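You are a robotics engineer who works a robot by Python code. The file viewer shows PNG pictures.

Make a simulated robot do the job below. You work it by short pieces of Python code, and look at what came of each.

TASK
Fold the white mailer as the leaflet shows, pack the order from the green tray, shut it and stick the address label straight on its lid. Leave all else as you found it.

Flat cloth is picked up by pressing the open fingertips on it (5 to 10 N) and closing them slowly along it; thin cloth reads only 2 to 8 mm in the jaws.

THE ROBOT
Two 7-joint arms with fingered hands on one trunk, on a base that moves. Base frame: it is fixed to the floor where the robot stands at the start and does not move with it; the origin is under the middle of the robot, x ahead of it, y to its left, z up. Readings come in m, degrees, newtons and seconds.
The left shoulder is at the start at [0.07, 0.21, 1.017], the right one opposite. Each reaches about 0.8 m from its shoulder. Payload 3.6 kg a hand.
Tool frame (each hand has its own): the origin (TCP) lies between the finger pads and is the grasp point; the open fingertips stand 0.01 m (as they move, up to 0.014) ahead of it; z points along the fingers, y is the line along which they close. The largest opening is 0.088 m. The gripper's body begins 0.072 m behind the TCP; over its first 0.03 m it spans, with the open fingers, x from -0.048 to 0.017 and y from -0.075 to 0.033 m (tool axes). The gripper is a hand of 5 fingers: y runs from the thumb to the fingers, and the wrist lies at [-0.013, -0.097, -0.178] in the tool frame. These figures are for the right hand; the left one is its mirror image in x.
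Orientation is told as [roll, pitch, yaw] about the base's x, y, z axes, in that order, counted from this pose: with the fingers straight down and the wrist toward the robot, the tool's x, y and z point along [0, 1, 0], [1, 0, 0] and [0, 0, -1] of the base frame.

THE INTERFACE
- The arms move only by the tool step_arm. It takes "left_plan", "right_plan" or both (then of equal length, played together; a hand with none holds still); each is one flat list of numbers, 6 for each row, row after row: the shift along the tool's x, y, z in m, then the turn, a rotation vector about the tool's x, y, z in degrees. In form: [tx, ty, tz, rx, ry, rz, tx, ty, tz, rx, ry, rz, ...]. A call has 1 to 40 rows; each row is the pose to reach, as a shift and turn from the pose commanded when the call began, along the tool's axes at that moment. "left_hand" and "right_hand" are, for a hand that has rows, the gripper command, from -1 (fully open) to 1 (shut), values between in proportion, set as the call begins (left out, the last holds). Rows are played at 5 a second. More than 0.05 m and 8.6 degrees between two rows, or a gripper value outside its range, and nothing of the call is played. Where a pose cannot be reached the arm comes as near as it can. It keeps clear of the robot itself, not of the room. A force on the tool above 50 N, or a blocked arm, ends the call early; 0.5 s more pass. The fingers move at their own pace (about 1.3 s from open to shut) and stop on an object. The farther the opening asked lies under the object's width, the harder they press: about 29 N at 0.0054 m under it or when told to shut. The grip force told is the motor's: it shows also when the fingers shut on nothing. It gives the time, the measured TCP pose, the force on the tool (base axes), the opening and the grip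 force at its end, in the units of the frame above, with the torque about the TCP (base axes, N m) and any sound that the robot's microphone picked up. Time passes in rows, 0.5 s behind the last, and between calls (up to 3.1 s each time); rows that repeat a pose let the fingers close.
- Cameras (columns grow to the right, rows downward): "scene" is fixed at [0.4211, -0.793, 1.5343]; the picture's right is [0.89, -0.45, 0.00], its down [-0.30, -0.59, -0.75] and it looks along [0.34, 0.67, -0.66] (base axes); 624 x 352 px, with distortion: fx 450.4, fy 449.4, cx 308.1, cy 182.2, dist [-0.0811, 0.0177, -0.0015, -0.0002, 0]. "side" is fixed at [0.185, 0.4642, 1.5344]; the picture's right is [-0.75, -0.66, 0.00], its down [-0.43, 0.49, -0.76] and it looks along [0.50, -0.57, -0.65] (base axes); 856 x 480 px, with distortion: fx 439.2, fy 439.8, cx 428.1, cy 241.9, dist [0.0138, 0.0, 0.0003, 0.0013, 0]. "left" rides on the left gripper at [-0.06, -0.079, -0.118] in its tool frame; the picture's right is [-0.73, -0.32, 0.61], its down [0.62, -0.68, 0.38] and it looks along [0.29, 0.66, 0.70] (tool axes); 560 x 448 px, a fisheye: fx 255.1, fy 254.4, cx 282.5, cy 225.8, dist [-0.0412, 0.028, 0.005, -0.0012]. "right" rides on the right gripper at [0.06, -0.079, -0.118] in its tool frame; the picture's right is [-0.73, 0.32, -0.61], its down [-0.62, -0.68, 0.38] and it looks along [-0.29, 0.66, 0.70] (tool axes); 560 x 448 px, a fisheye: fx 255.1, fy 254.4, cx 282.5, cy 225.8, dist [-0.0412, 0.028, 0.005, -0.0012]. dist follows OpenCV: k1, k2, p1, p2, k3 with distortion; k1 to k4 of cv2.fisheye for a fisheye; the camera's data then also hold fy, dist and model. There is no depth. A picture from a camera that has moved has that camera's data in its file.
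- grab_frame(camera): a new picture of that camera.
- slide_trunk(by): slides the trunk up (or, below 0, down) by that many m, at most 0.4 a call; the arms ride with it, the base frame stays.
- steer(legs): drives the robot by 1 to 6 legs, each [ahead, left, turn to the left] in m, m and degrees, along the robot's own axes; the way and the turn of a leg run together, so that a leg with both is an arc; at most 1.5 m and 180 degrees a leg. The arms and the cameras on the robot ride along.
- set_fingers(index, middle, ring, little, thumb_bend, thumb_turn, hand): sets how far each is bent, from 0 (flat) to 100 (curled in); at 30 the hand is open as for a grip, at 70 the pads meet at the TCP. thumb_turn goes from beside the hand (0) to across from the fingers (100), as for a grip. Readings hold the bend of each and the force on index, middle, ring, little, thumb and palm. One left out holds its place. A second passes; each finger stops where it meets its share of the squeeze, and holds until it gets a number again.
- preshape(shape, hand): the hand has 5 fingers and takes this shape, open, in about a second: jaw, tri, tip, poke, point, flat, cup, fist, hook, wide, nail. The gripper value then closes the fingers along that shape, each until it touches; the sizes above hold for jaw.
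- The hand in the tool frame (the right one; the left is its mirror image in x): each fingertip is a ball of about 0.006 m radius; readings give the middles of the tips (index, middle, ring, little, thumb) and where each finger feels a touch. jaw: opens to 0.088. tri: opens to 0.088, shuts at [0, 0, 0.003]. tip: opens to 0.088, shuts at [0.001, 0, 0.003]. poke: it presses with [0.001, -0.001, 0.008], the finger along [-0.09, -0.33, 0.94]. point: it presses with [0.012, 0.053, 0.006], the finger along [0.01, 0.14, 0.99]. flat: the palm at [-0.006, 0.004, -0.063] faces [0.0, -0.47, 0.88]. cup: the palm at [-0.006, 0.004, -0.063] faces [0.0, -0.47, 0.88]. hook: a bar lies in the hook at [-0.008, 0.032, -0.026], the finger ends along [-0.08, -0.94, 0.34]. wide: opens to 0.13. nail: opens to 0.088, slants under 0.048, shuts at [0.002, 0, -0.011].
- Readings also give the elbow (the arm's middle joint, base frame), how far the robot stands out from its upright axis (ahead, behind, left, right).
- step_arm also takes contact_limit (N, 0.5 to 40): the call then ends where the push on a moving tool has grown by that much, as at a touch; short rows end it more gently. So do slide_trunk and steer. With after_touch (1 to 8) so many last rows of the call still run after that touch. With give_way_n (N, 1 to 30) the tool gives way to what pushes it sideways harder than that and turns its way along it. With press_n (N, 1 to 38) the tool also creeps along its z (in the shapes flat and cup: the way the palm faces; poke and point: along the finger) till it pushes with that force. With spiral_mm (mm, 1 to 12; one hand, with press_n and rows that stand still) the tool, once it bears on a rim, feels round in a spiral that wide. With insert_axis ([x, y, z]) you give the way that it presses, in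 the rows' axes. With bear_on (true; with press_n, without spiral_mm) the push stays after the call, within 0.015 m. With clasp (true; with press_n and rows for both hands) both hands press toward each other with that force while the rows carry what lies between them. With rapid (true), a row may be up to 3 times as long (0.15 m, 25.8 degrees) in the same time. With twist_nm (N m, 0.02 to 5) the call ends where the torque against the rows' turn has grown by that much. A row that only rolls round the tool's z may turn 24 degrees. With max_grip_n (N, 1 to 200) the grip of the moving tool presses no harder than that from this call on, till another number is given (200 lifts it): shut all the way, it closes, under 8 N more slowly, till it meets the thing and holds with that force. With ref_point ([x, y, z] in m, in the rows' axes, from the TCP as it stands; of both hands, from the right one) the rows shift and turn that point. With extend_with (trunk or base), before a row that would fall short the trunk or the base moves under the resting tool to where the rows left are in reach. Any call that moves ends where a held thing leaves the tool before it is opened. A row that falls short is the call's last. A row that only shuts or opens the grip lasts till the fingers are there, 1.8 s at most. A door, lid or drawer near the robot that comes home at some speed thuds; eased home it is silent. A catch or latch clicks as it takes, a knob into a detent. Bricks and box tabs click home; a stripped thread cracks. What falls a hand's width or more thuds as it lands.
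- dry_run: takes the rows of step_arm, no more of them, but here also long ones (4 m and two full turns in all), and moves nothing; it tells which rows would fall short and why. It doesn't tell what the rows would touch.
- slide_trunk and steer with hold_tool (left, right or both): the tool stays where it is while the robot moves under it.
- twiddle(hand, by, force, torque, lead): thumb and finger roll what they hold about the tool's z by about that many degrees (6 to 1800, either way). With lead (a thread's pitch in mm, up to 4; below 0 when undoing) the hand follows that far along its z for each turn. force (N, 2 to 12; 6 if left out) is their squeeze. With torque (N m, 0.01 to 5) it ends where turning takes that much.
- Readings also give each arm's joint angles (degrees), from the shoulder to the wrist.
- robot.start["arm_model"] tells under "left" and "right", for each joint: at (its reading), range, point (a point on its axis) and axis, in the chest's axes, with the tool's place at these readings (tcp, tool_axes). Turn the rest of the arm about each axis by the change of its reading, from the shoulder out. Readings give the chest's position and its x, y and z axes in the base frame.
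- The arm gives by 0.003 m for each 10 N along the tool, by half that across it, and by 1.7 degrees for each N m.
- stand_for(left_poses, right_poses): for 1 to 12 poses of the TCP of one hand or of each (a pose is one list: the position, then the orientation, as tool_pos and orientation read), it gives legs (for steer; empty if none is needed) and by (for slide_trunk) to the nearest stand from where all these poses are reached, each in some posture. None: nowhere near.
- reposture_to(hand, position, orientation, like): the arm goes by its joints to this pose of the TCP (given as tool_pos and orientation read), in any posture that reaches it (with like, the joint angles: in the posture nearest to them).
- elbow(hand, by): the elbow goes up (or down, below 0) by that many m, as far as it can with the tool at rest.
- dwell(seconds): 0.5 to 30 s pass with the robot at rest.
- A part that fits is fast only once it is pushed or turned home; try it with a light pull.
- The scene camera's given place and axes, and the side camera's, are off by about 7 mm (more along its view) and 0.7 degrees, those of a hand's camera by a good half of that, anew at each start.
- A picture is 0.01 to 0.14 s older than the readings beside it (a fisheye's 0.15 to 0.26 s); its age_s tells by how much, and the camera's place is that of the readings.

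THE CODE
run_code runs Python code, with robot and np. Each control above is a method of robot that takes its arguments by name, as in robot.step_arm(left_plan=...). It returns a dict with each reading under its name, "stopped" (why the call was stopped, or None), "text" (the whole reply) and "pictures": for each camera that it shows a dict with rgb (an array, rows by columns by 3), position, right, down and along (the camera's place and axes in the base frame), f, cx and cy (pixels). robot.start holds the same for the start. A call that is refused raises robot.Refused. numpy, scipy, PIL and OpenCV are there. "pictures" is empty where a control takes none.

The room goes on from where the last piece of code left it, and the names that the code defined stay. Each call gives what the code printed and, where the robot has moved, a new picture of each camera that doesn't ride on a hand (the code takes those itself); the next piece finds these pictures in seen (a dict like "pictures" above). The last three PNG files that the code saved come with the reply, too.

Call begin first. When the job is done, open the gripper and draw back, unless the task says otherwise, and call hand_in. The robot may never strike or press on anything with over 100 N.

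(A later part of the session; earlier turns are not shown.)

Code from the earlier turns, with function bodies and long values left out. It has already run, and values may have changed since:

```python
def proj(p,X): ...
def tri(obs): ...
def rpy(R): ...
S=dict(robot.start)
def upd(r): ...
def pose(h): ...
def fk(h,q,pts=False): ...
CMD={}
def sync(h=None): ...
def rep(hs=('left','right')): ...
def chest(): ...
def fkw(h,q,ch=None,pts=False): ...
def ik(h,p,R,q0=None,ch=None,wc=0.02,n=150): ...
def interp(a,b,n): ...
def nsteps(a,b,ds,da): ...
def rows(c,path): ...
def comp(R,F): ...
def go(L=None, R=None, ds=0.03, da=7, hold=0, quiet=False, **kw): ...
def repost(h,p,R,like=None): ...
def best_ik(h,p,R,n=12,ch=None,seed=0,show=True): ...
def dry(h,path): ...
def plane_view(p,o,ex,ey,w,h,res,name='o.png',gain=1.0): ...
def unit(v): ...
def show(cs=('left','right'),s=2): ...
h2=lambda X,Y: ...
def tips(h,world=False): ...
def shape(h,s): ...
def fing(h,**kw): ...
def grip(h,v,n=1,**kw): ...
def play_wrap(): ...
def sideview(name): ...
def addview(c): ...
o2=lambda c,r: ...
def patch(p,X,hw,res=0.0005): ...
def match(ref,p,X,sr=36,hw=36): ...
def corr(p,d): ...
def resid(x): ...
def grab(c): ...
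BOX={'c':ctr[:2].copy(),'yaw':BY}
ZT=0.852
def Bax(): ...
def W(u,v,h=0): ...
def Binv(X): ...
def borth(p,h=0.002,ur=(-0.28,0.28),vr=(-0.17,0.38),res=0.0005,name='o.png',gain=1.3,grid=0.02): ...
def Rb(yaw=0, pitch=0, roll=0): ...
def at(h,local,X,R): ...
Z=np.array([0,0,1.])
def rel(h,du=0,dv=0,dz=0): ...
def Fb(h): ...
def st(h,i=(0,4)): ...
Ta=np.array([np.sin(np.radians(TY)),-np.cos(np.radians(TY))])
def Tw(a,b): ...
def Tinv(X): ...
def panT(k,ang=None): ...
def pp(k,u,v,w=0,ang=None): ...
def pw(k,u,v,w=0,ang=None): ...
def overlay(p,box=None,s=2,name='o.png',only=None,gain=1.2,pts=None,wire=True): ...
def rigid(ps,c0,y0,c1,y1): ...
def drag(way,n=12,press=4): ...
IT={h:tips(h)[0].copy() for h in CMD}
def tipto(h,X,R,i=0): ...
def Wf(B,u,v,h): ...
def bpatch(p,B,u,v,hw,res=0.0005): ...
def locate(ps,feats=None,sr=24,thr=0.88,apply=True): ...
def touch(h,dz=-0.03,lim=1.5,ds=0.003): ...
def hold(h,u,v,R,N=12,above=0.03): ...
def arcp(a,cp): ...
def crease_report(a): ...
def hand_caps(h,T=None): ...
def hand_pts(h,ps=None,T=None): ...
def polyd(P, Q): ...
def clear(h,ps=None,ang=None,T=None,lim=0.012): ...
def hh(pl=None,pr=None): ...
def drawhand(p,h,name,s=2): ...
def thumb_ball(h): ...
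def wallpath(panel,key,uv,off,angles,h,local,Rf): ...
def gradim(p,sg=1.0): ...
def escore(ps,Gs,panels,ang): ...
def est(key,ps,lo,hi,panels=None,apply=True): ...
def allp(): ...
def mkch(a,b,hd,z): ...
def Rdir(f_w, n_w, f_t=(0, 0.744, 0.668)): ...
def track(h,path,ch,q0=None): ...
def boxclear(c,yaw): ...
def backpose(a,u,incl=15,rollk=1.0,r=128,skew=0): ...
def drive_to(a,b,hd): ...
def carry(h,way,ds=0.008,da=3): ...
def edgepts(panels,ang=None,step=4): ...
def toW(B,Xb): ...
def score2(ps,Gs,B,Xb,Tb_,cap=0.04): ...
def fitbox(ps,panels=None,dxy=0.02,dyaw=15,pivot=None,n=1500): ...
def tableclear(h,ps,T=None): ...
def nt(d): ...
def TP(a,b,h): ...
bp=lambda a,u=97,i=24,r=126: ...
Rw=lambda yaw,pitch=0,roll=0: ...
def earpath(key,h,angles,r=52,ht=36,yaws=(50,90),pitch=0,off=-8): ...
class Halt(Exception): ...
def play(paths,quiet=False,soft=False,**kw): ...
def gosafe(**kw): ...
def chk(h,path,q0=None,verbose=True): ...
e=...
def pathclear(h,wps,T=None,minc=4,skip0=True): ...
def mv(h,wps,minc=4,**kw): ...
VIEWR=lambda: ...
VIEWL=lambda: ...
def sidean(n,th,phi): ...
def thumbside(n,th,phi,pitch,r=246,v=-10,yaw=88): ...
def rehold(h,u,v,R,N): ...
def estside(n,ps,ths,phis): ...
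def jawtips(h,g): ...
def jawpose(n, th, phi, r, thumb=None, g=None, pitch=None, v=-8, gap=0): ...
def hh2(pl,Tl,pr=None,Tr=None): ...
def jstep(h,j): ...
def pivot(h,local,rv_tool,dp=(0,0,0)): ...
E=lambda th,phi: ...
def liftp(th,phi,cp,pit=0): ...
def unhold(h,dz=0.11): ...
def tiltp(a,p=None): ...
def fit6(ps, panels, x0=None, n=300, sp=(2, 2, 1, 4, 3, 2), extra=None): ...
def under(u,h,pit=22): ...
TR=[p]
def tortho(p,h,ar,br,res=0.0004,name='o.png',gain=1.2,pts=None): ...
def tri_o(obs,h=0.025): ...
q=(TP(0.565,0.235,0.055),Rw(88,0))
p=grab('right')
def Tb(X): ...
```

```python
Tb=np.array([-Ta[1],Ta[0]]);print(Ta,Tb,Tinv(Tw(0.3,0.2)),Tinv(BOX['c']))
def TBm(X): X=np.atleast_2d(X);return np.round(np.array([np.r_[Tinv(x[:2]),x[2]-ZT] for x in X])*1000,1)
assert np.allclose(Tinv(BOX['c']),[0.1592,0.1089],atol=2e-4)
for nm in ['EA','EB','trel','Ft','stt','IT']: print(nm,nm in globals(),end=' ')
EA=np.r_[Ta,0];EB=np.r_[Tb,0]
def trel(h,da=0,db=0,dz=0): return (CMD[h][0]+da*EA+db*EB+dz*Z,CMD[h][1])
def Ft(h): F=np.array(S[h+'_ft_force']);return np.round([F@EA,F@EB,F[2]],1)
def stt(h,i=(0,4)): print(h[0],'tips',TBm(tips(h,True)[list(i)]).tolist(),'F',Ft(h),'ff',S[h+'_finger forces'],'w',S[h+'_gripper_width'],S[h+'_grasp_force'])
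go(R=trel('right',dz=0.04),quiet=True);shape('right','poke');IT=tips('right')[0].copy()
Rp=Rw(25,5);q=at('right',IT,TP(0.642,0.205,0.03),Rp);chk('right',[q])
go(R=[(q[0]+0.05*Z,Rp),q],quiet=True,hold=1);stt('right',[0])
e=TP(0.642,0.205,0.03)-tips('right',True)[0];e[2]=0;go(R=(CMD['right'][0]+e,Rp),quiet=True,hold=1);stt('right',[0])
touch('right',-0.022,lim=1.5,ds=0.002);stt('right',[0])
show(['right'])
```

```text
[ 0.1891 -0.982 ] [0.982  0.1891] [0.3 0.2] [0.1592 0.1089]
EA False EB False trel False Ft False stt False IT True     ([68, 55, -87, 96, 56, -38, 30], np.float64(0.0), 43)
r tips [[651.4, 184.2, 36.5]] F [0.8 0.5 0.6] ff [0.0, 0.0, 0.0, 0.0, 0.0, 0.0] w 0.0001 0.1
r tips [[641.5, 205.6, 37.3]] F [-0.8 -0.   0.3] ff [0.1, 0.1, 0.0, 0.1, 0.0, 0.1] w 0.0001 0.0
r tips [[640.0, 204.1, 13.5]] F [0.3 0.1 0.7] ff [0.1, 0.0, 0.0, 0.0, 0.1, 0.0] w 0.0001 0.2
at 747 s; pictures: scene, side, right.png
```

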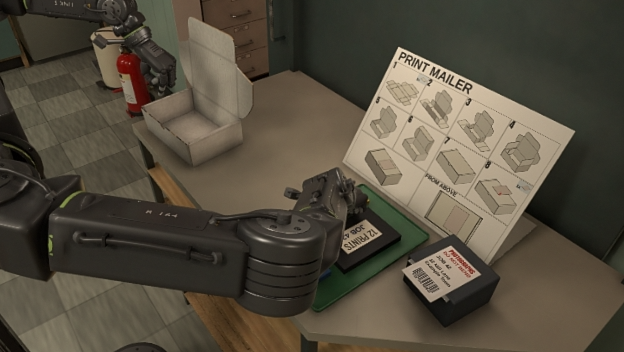

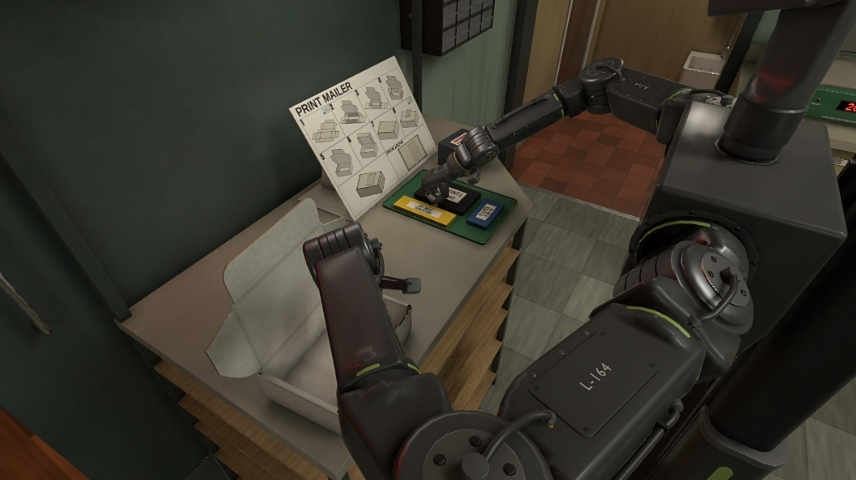

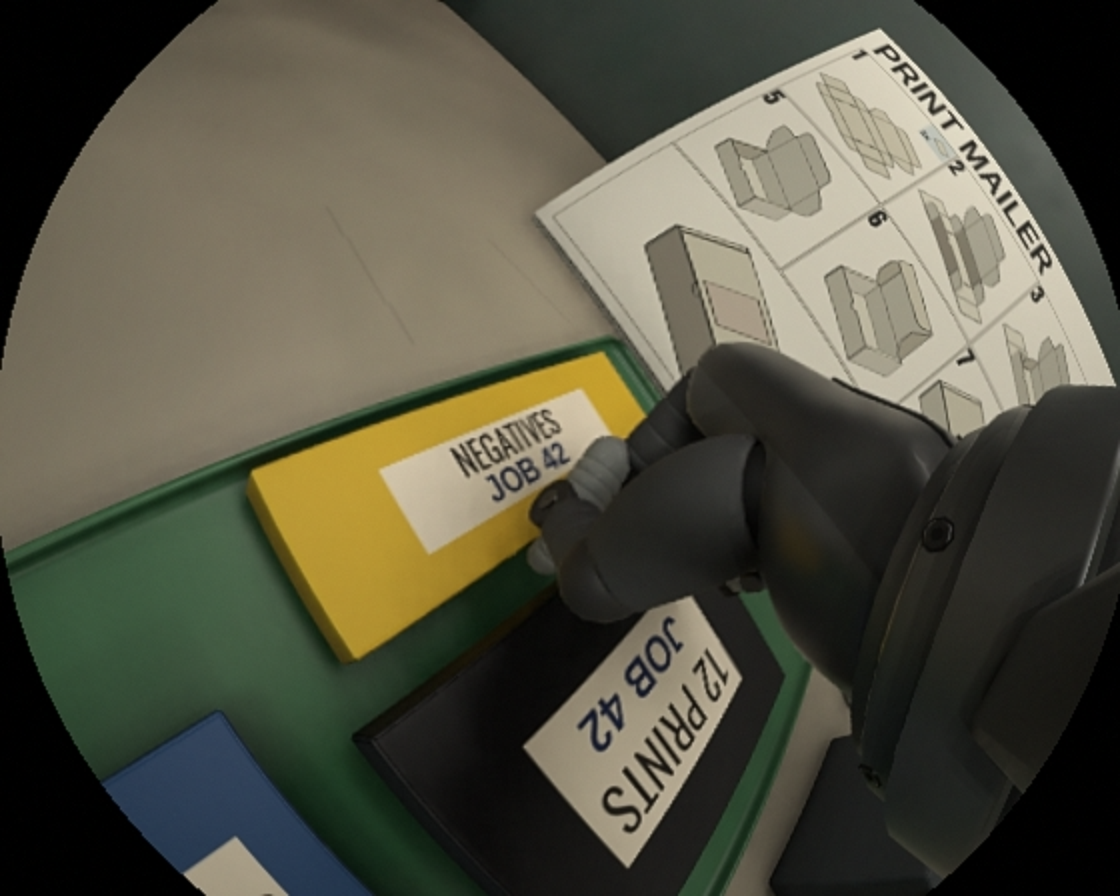

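```python
touch('right',-0.002,lim=1.5,ds=0.002)
go(R=trel('right',da=0.0095),ds=0.002,contact_limit=4,quiet=True);stt('right',[0])
go(R=trel('right',da=-0.003),quiet=True);go(R=trel('right',dz=0.07),quiet=True)
shape('right','wide');upd(robot.dwell(seconds=0.5));print(np.round(tips('right')*1000,1),S['right_gripper_width'])
WT={}
for g in (-1,-0.75,-0.5):
    grip('right',g,2,max_grip_n=20);WT[g]=tips('right').copy();print(g,S['right_gripper_width'],np.round(WT[g]*1000,1).tolist())
go(R=(TP(0.66,0.235,0.10),Rw(88,-3)),quiet=True)
p=grab('right');TR.append(p);tortho(p,0.0165,(0.55,0.80),(0.02,0.33),res=0.0003,name='b.png',gain=1.6)
```

```text
r tips [[648.0, 207.4, 9.4]] F [-0.6  0.2  0.4] ff [0.5, 0.0, 0.0, 0.0, 0.0, 0.0] w 0.0001 0.0
[[  5.1  71.1 -13.1]
 [ -9.3  70.9 -10.1]
 [-23.4  70.6 -14.2]
 [-39.3  66.5 -31.3]
 [ -0.2 -71.4 -12.7]] 0.1296
-1 0.1296 [[5.1, 71.1, -13.1], [-9.3, 70.9, -10.1], [-23.4, 70.6, -14.2], [-39.3, 66.5, -31.3], [-0.2, -71.4, -12.7]]
-0.75 0.1141 [[4.3, 62.0, -6.3], [-9.3, 62.9, -4.8], [-23.0, 64.0, -7.2], [-37.0, 59.9, -26.2], [-0.1, -63.9, -5.8]]
-0.5 0.0973 [[4.5, 54.2, -0.2], [-9.9, 53.9, 0.6], [-22.7, 54.3, -3.0], [-35.6, 51.4, -20.1], [0.0, -52.9, -0.6]]
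at 759 s; pictures: scene, side, b.png
```

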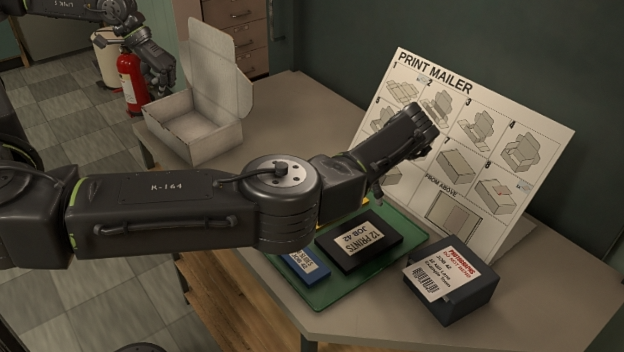

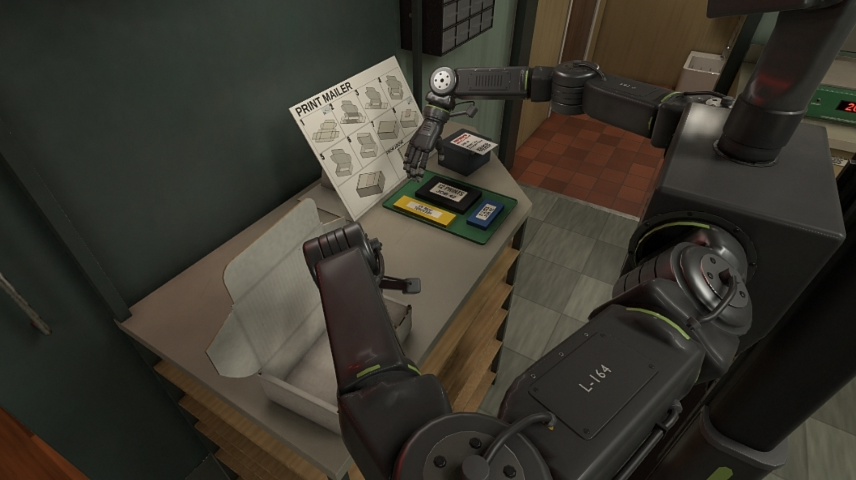

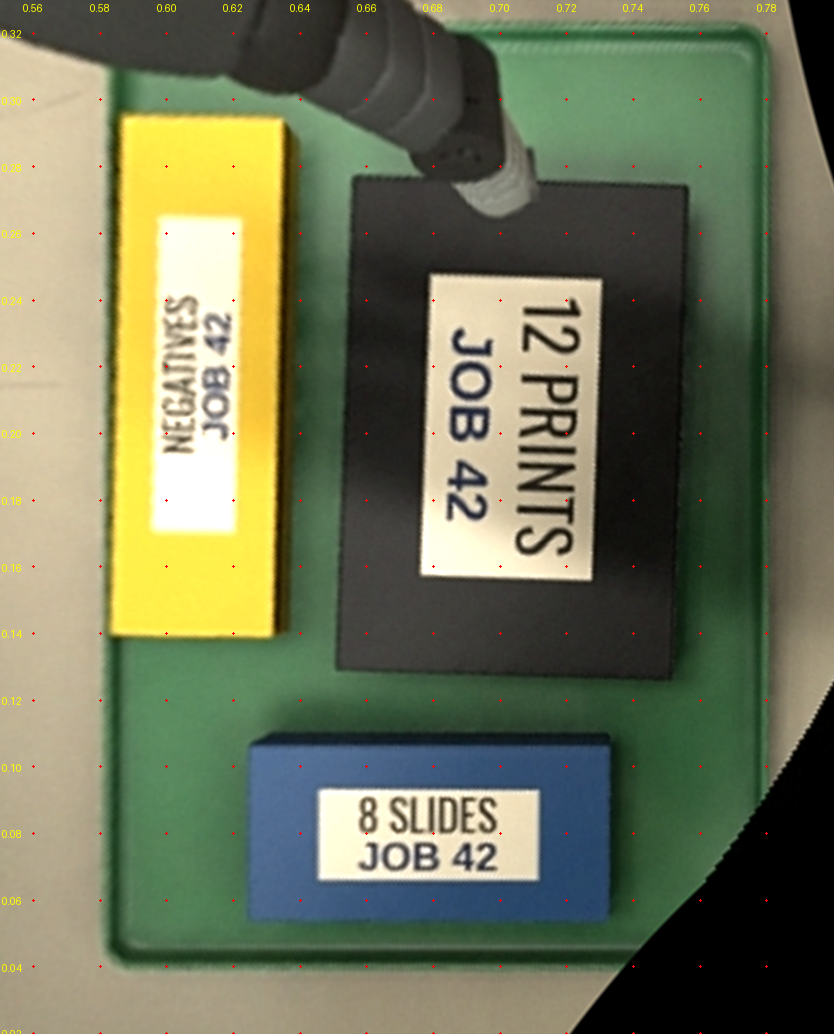

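```python
grip('right',-0.71,2);print(S['right_gripper_width'])
Rk=Rw(88.2,0);ck=(0.7038,0.2015)
chk('right',[(TP(*ck,0.008),Rk)])
go(R=[(TP(*ck,0.08),Rk),(TP(*ck,0.028),Rk)],quiet=True,hold=1);stt('right',[0,1,2,4])
go(R=(TP(*ck,0.0085),Rk),ds=0.003,contact_limit=2,quiet=True);stt('right',[0,1,2,4])
grip('right',1,5,max_grip_n=14,soft=True);stt('right',[0,1,2,4])
r=go(R=trel('right',dz=0.025),ds=0.008,hold=2,quiet=True,soft=True);stt('right',[0,1,2,4])
show(['right'])
```

```text
0.1118
    ([68, 39, -78, 47, 117, -74, -90], np.float64(0.0), 7)
r tips [[642.7, 200.1, 34.0], [643.3, 212.8, 32.7], [642.2, 227.9, 34.8], [765.5, 200.2, 33.7]] F [-0.   0.3  0. ] ff [0.0, 0.0, 0.1, 0.0, 0.1, 0.0] w 0.1116 0.0
r tips [[644.6, 197.5, 16.6], [645.3, 210.2, 15.3], [644.2, 225.3, 17.4], [767.4, 197.6, 16.3]] F [-0.1 -0.6 -0.2] ff [0.1, 0.1, 0.1, 0.0, 0.0, 0.0] w 0.1116 0.0
r tips [[650.0, 196.1, 12.5], [650.8, 211.4, 10.8], [651.9, 224.9, 14.3], [761.6, 197.1, 14.3]] F [1.4 1.  1.4] ff [8.6, 4.1, 2.3, 0.0, 16.0, 0.0] w 0.0993 14.2
r tips [[648.7, 196.6, 33.9], [649.5, 212.0, 32.2], [650.6, 225.5, 35.8], [758.3, 197.1, 33.8]] F [-0.2 -0.6 -1.8] ff [8.7, 4.6, 2.8, 0.0, 16.3, 0.1] w 0.098 13.6
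at 766 s; pictures: scene, side, right.png
```

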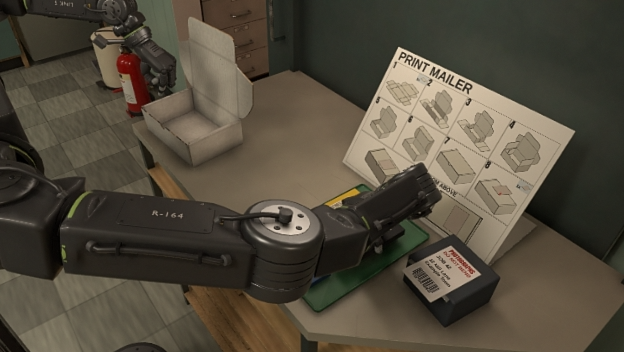

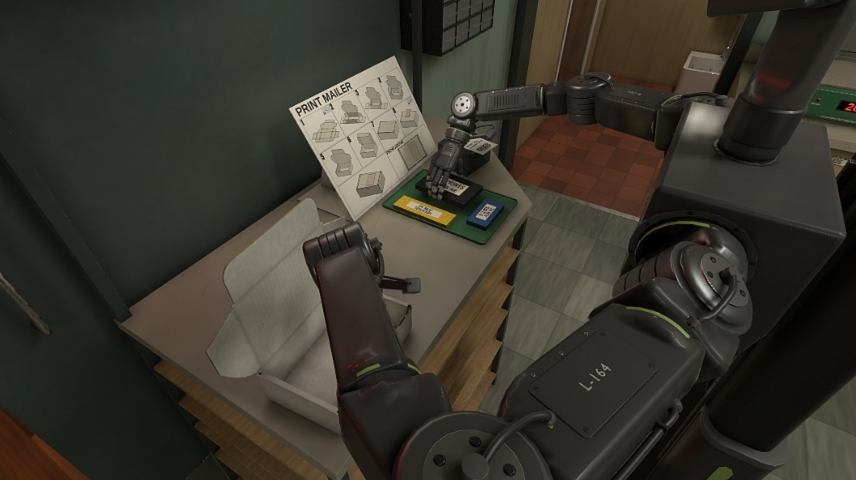

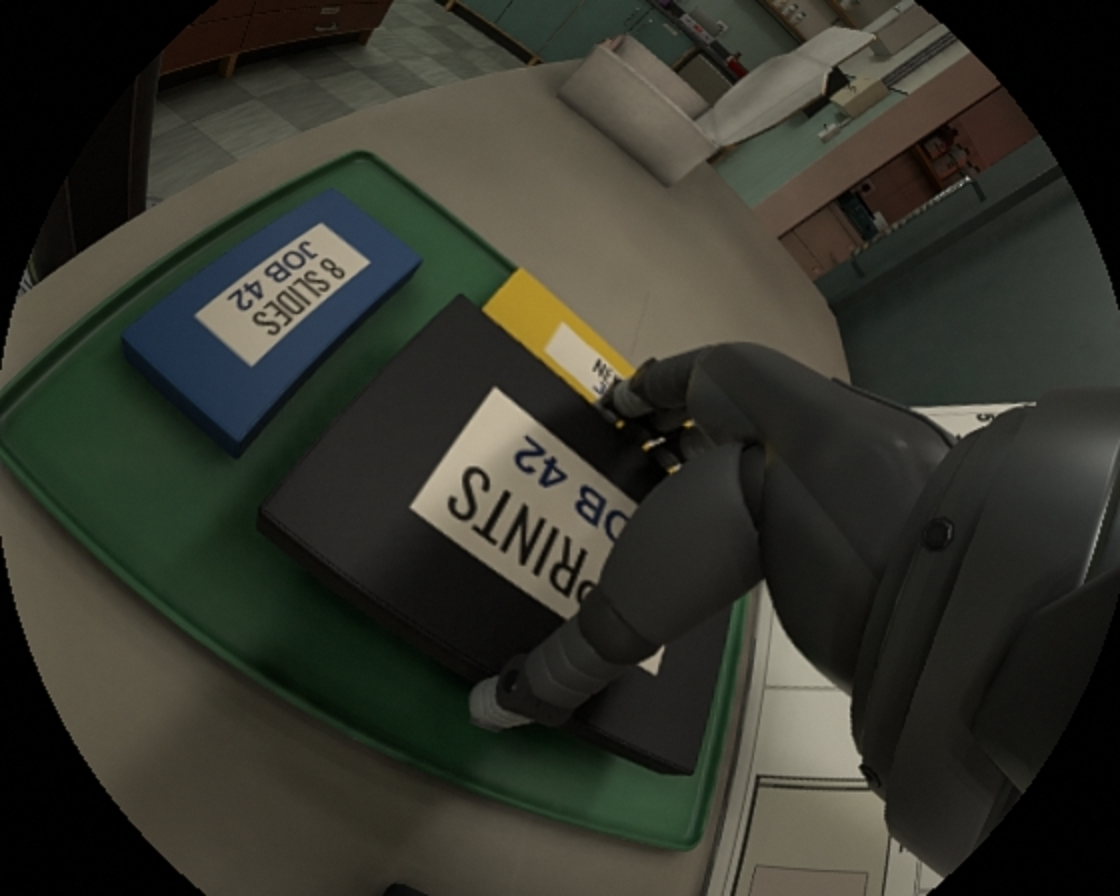

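```python
go(R=(TP(*ck,0.0105),Rk),ds=0.005,hold=2,quiet=True,soft=True);stt('right',[0,1,2,4])
grip('right',-0.66,2,soft=True)
go(R=(TP(ck[0]+0.001,ck[1]+0.002,0.0055),Rk),ds=0.003,hold=3,quiet=True,soft=True);stt('right',[0,1,2,4])
grip('right',1,5,max_grip_n=16,soft=True);stt('right',[0,1,2,4])
r=go(R=trel('right',dz=0.03),ds=0.008,hold=2,quiet=True,soft=True);stt('right',[0,1,2,4])
show(['right'])
```

```text
r tips [[647.7, 197.4, 12.6], [648.5, 212.8, 10.9], [650.0, 225.9, 13.7], [759.5, 199.5, 13.8]] F [-1.   0.1 -1.4] ff [7.4, 4.1, 2.9, 0.0, 14.3, 0.0] w 0.0979 13.8
r tips [[645.7, 199.2, 10.6], [646.2, 213.6, 8.9], [646.3, 228.4, 12.0], [765.3, 200.3, 11.2]] F [0.2 0.8 0.3] ff [0.0, 0.5, 0.1, 0.1, 0.0, 0.0] w 0.108 0.1
r tips [[648.5, 201.4, 11.2], [649.7, 215.0, 7.7], [650.4, 229.2, 11.6], [760.0, 202.4, 9.5]] F [0.8 0.6 6.1] ff [8.8, 7.3, 2.7, 0.1, 18.3, 0.0] w 0.0998 16.3
r tips [[649.8, 199.1, 37.6], [650.0, 212.3, 33.6], [651.2, 226.0, 38.4], [759.8, 199.8, 36.1]] F [-0.8  0.2 -0.9] ff [9.2, 7.1, 2.9, 0.0, 19.2, 0.1] w 0.1002 16.6
at 774 s; pictures: scene, side, right.png
```

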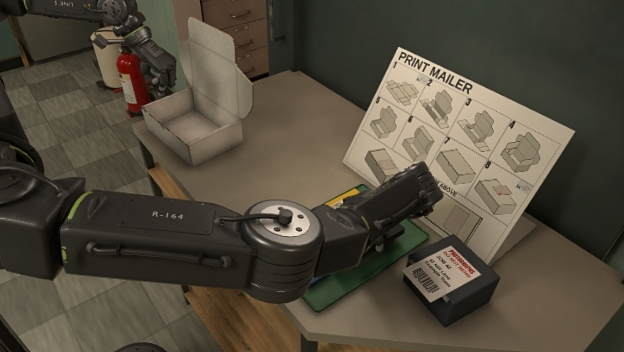

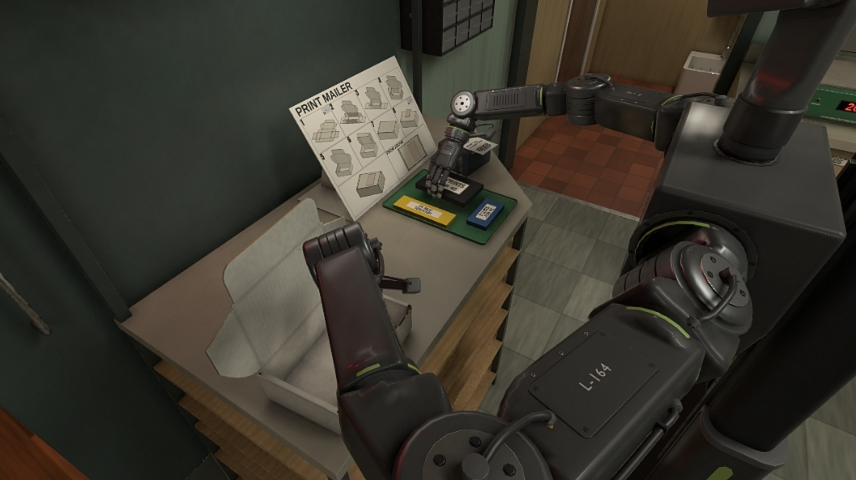

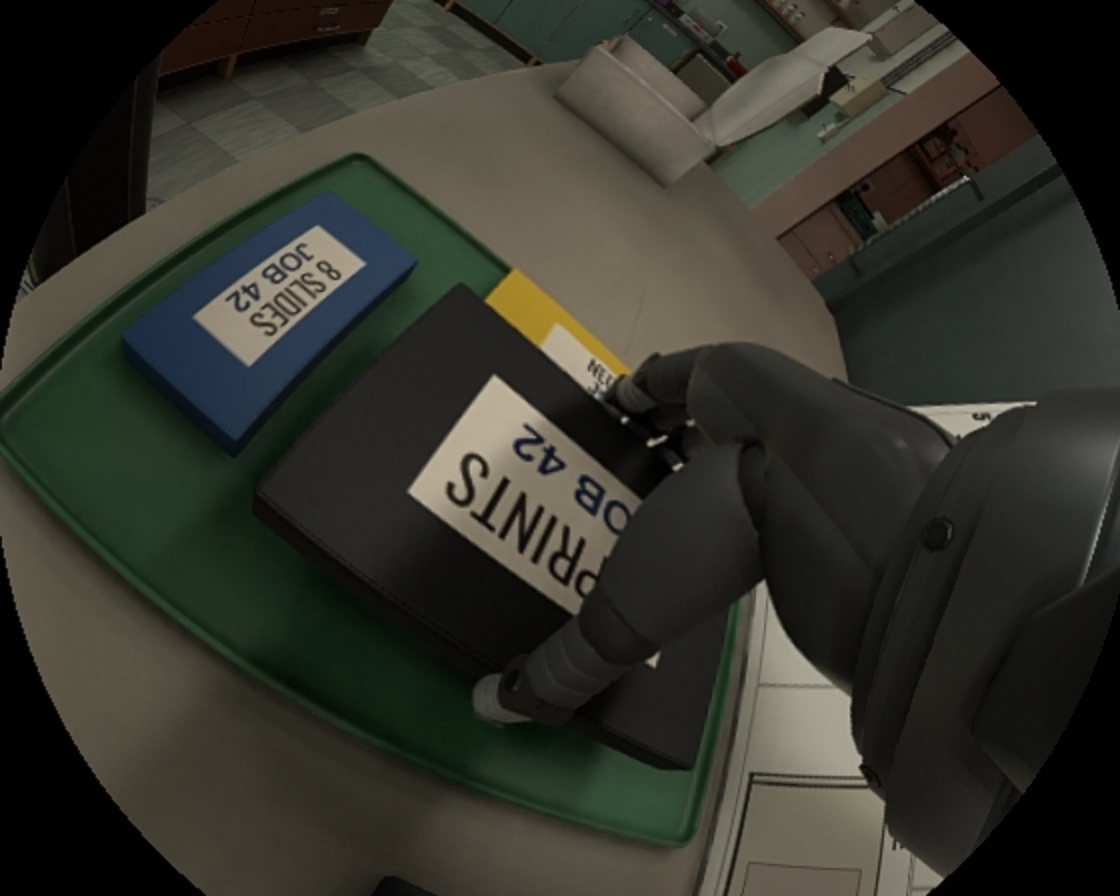

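```python
pth=[(TP(0.705,0.19,0.07),Rw(88,0)),(TP(0.71,0.15,0.09),Rw(47,0)),(TP(0.72,0.11,0.10),Rw(6,0))];chk('right',pth)
go(R=pth,ds=0.015,da=5,quiet=True);stt('right',[0,4])
drive_to(0.10,-0.392,10.9);stt('right',[0,4])
ps=allp();fitbox(ps,['eFR','front','wingR','tuck','wingL','inR','inL','sideR','sideL'],dxy=0.004,dyaw=2,n=200)
chk('right',[(W(0,0,0.11),Rb(0,0)),(W(0,0,0.006),Rb(0,0))])
for pit in (0,-3):
  for v in (0,0.003): print(pit,v,clear('right',(W(0,v,0.007),Rb(0,pit)),lim=0.012))
overlay(ps[1],name='b.png')
```

```text
([76, 46, -83, 60, 120, -74, -82], np.float64(0.0), 7)
    ([70, 66, -79, 97, 94, -49, -22], np.float64(0.0), 32)
    ([68, 74, -79, 120, 53, -58, 49], np.float64(0.0), 23)
r tips [[710.4, 163.1, 102.6], [726.1, 55.0, 102.0]] F [-0.1 -0.6 -2.7] ff [8.4, 7.0, 3.8, 0.0, 19.3, 0.1] w 0.0989 15.8
None [0.0963, 0.1856, 11.3] [ 0.0948 -0.3876]
r tips [[365.5, 163.3, 103.8], [381.8, 55.3, 102.8]] F [ 0.4  0.2 -1.2] ff [8.4, 6.9, 4.2, 0.0, 19.6, 0.0] w 0.0988 15.9
fitbox [np.float64(21.0), np.float64(21.0), np.float64(21.0), np.float64(21.0), np.float64(21.0)] shift [ 1.7 -0.8] dyaw -0.4 -> table [0.1602 0.1104] 16.8
    ([96, 36, -109, 118, 48, -69, 89], np.float64(0.0), 11)
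    ([74, 35, -102, 111, 31, -68, 87], np.float64(0.0), 12)
0 0 {'base/m3': -4, 'base/t3': -4, 'table/t3': -2, 'base/i3': 1, 'base/r3': 1, 'base/m2': 10, 'front/t3': 10, 'back/m3': 11, 'back/m2': 11}
0 0.003 {'base/m3': -4, 'base/t3': -4, 'table/t3': -2, 'base/i3': 1, 'base/r3': 1, 'back/m3': 8, 'back/m2': 8, 'back/i3': 9, 'base/m2': 10, 'back/r3': 10, 'back/i2': 10, 'back/r2': 11}
-3 0 {'base/m3': -6, 'table/m3': -5, 'base/i3': -2, 'base/r3': -2, 'base/t3': -1, 'base/m2': 7, 'front/t3': 10, 'back/m3': 10, 'back/m2': 10, 'back/i3': 12, 'back/i2': 12}
-3 0.003 {'base/m3': -6, 'table/m3': -5, 'base/i3': -2, 'base/r3': -2, 'base/t3': -1, 'base/m2': 7, 'back/m3': 7, 'back/m2': 7, 'back/i3': 9, 'back/i2': 9, 'back/r2': 10, 'back/r3': 10, 'back/m1': 11}
at 782 s; pictures: scene, side, b.png
```

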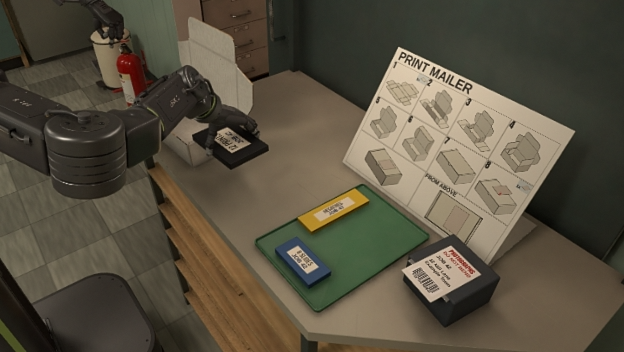

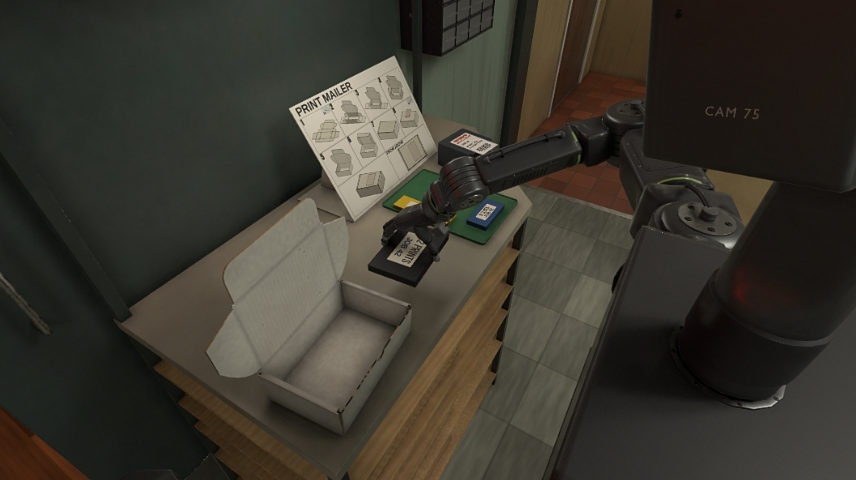

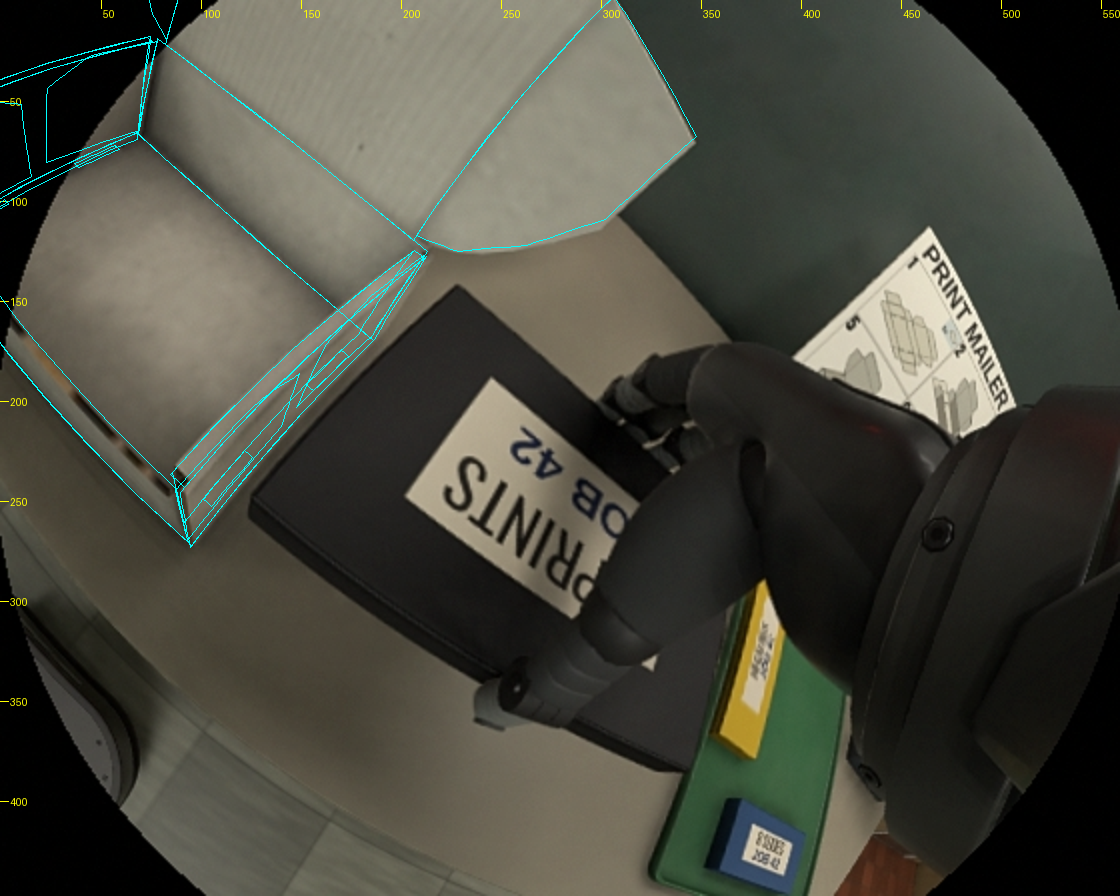

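```python
go(R=[(W(0.2,-0.003,0.11),Rb(0,0)),(W(0,0.0,0.11),Rb(0,0)),(W(0,0.002,0.075),Rb(0,0))],ds=0.02,quiet=True);st('right',[0,1,4])
r=go(R=(W(0,0.002,0.005),Rb(0,0)),ds=0.005,contact_limit=2.5,quiet=True);st('right',[0,1,4])
show(['right'])
```

```text
r tips [[-3.7, 57.3, 75.9], [9.8, 56.5, 71.2], [0.9, -54.2, 74.9]] F [ 0.   0.4 -3. ] ff [8.3, 7.4, 5.6, 0.1, 21.5, 0.0] bend [28.0, 27.0, 27.0, 30.0, 13.0, 97.0]
(touch stopped in row 14 )
r tips [[-5.0, 56.5, 10.8], [9.1, 55.9, 8.6], [0.2, -54.2, 10.4]] F [ 0.6  0.7 -0.1] ff [8.1, 7.7, 6.1, 0.0, 21.5, 0.1] bend [27.0, 28.0, 27.0, 30.0, 13.0, 97.0]
at 789 s; pictures: scene, side, right.png
```

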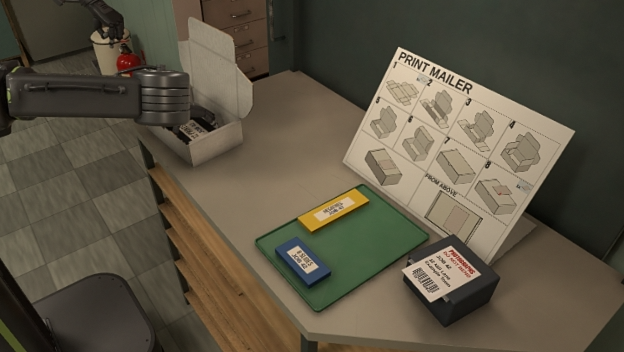

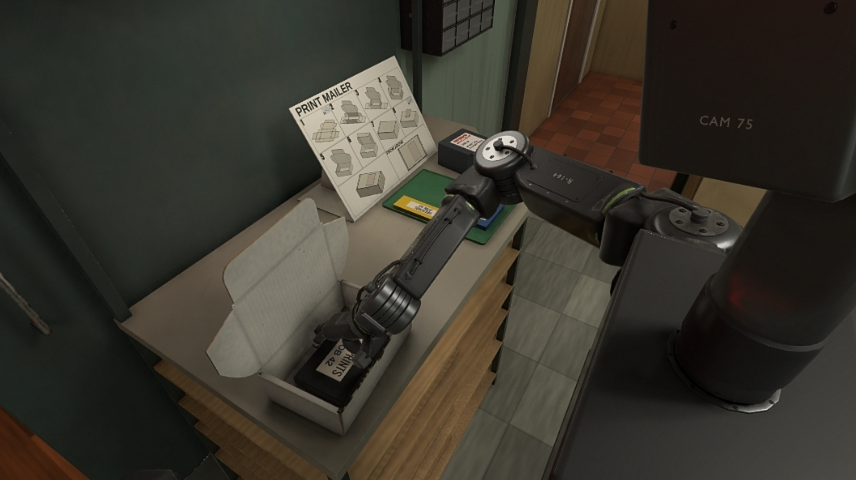

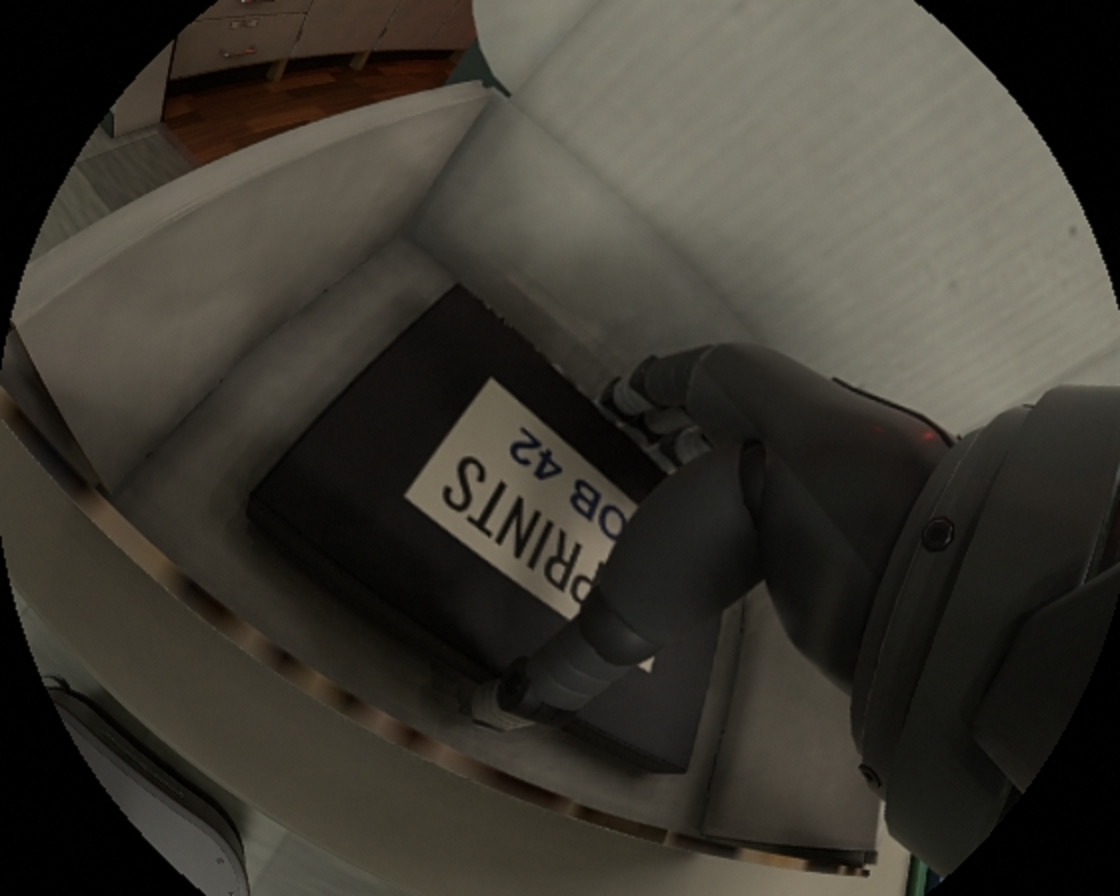

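```python
grip('right',-0.68,2,soft=True);st('right',[0,1,4])
go(R=rel('right',dz=0.035),ds=0.01,quiet=True)
fing('right',index=92,middle=92,ring=92,little=92);upd(robot.dwell(seconds=1));st('right',[0,1,2,3,4])
print(clear('right',rel('right',dz=-0.034),lim=0.02),clear('right',rel('right',dz=-0.034,dv=0.022),lim=0.02))
r=go(R=rel('right',dz=-0.034),ds=0.005,contact_limit=2,quiet=True);st('right',[4])
r=go(R=rel('right',dv=0.022),ds=0.003,contact_limit=3,quiet=True);st('right',[4])
go(R=rel('right',dv=-0.005),quiet=True);go(R=rel('right',dz=0.10),quiet=True)
ps=allp();fitbox(ps,['eFR','front','wingR','tuck','wingL','inR','inL','sideR','sideL'],dxy=0.004,dyaw=2,n=200)
overlay(ps[1],name='b.png')
```

```text
r tips [[-6.5, 61.6, 14.3], [7.3, 62.3, 12.6], [-2.4, -60.4, 15.7]] F [-0.8  0.2 -0.7] ff [0.0, 0.0, 0.1, 0.0, 0.1, 0.0] bend [23.0, 23.0, 21.0, 13.0, 0.0, 100.0]
r tips [[-4.0, -5.1, 53.4], [8.1, 0.9, 59.4], [21.4, -4.5, 57.6], [31.9, -0.3, 56.9], [-0.7, -60.3, 50.0]] F [-0.4  0.2 -0.2] ff [0.1, 0.1, 0.1, 0.0, 0.0, 0.0] bend [78.0, 78.0, 77.0, 74.0, 0.0, 100.0]
{'base/t3': 4, 'front/t3': 5, 'table/t3': 6, 'base/i3': 11, 'front/t2': 13, 'base/m3': 14, 'base/m2': 14, 'base/l3': 15, 'base/i2': 15, 'base/r3': 16, 'base/r2': 17} {'base/t3': 4, 'table/t3': 6, 'base/i3': 11, 'back/m1': 11, 'back/m2': 12, 'base/m3': 14, 'base/m2': 14, 'base/l3': 15, 'base/i2': 15, 'base/r3': 16, 'base/r2': 17, 'back/r1': 19, 'lid/m1': 19, 'lid/palm': 19, 'back/r2': 20}
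r tips [[-1.3, -60.0, 16.3]] F [-0.9 -0.5  0. ] ff [0.1, 0.1, 0.0, 0.0, 0.1, 0.0] bend [90.0, 92.0, 92.0, 83.0, 0.0, 100.0]
r tips [[-1.0, -37.2, 17.4]] F [ 0.4 -1.8  0.4] ff [0.0, 0.1, 0.0, 0.0, 1.0, 0.1] bend [92.0, 92.0, 92.0, 91.0, 0.0, 100.0]
fitbox [np.float64(25.5), np.float64(25.5), np.float64(25.5), np.float64(25.5), np.float64(25.5)] shift [-1.3 -0.4] dyaw 0.6 -> table [0.1604 0.1091] 17.4
at 801 s; pictures: scene, side, b.png
```

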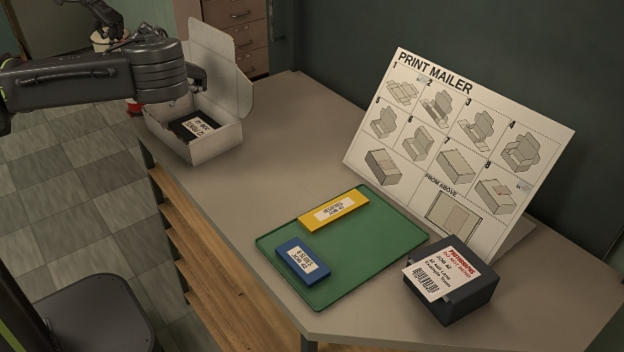

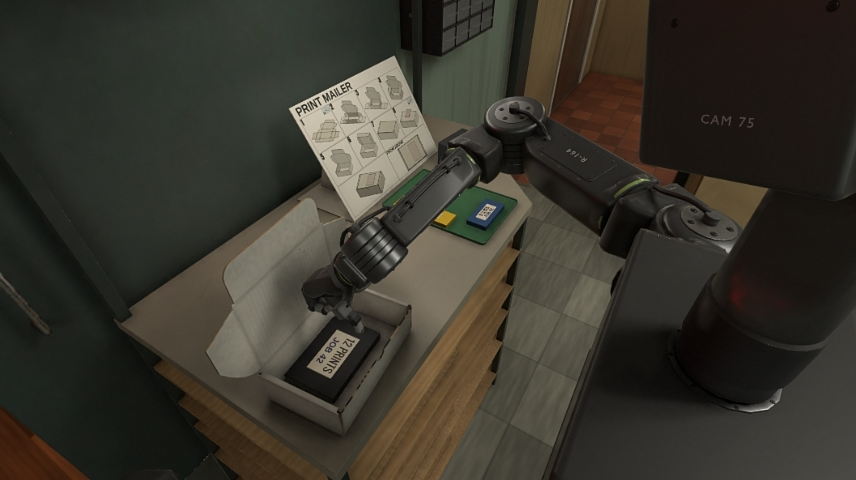

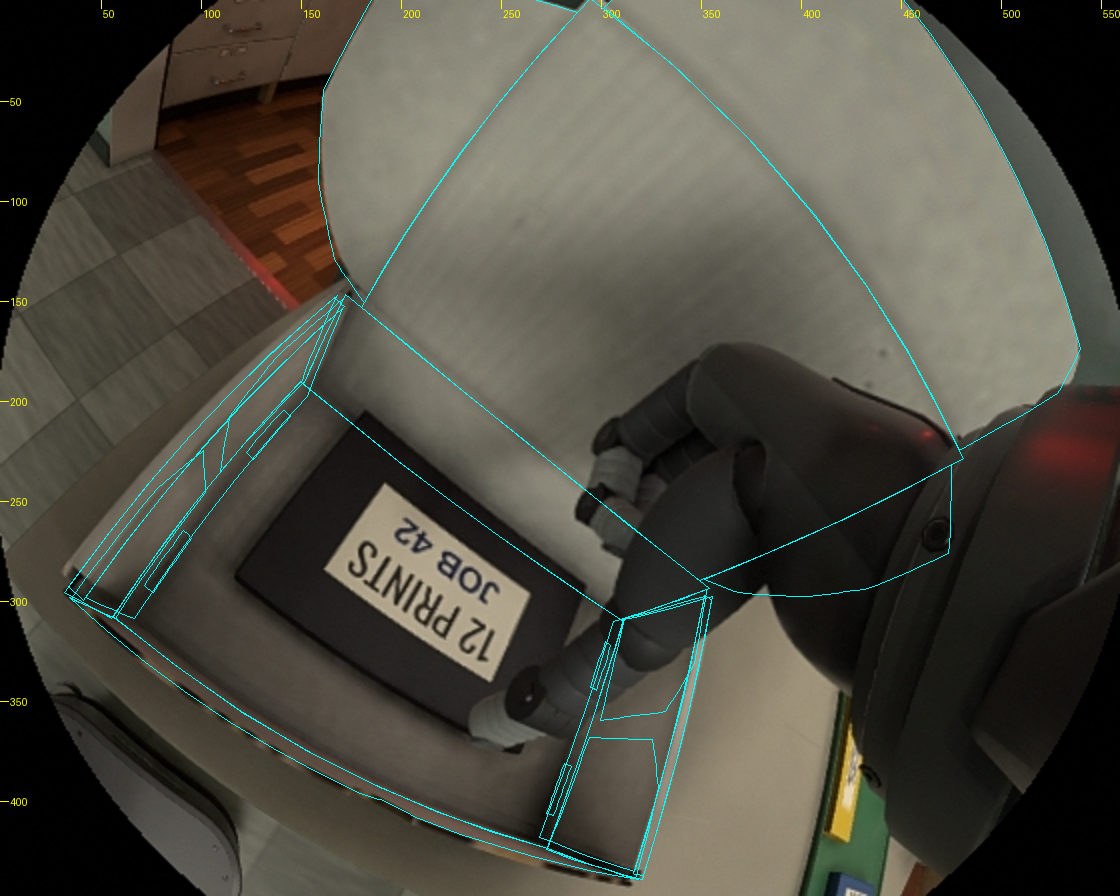

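```python
go(R=[(W(0.2,-0.02,0.12),Rb(0,0)),(TP(0.38,0.10,0.11),Rw(20,0))],quiet=True)
shape('right','jaw');grip('right',-1,1,max_grip_n=14)
drive_to(0.44,-0.385,10.9)
pth=[(TP(0.66,0.17,0.10),Rw(55,0)),(TP(0.60,0.22,0.06),Rw(89,0))];chk('right',pth)
go(R=pth,quiet=True,hold=1)
p=grab('right');tortho(p,0.0135,(0.55,0.80),(0.02,0.33),res=0.0003,name='b.png',gain=1.4);print(np.round(tips('right')*1000,1))
```

```text
None [0.1643, -0.1532, 11.5] [ 0.4404 -0.3849]
    ([76, 58, -84, 93, 98, -50, -26], np.float64(0.0), 30)
    ([74, 32, -80, 55, 114, -70, -74], np.float64(0.0), 10)
[[  4.8  49.2   1.6]
 [ -8.9  50.1   4.2]
 [-22.3  50.3   0.3]
 [-36.   46.3 -15.3]
 [  0.2 -51.    1.1]]
at 809 s; pictures: scene, side, b.png
```

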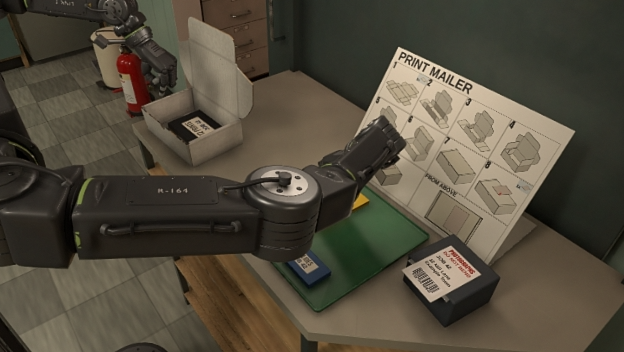

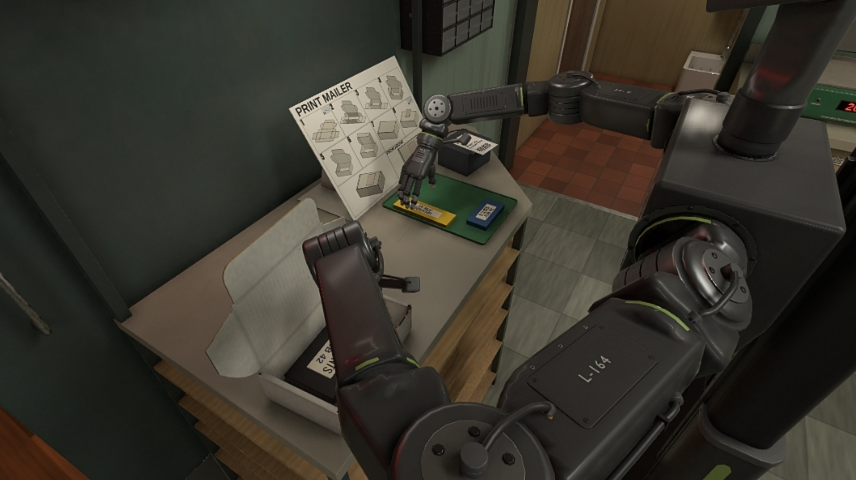

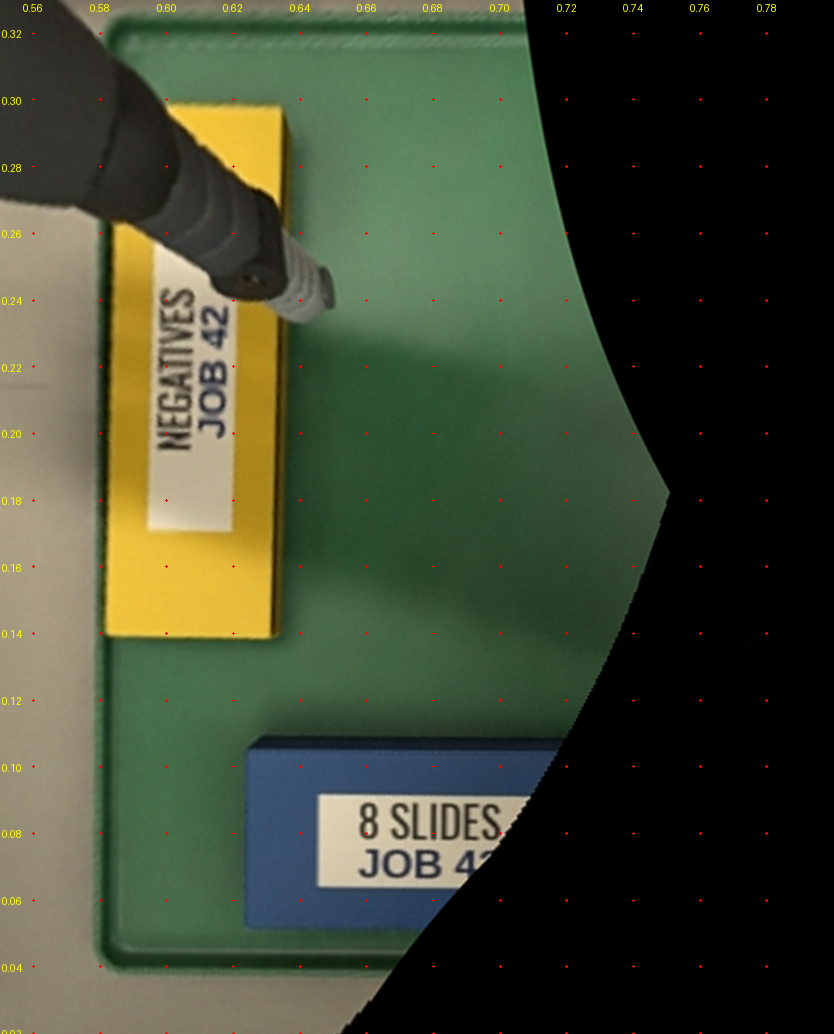

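```python
Ry=Rw(89.3,0);MT=tips('right')[1].copy()
go(R=at('right',MT,TP(0.573,0.2215,0.028),Ry),quiet=True,hold=2);stt('right',[0,1,2,4])
e=TP(0.574,0.2215,0.028)-tips('right',True)[1];go(R=(CMD['right'][0]+e,Ry),quiet=True,hold=1)
touch('right',-0.0165,lim=1.2,ds=0.002);stt('right',[0,1,2,4])
show(['right'])
```

```text
r tips [[573.7, 207.7, 30.1], [572.9, 221.5, 27.5], [572.9, 234.9, 31.4], [673.9, 211.3, 31.0]] F [ 0.3 -0.4 -0.1] ff [0.1, 0.0, 0.0, 0.0, 0.0, 0.0] w 0.0834 0.0
r tips [[575.8, 208.1, 14.6], [574.9, 220.9, 13.0], [575.0, 235.2, 15.9], [676.0, 211.6, 15.3]] F [0.4 0.8 1. ] ff [0.1, 1.2, 0.0, 0.0, 0.1, 0.0] w 0.0834 0.1
at 813 s; pictures: scene, side, right.png
```

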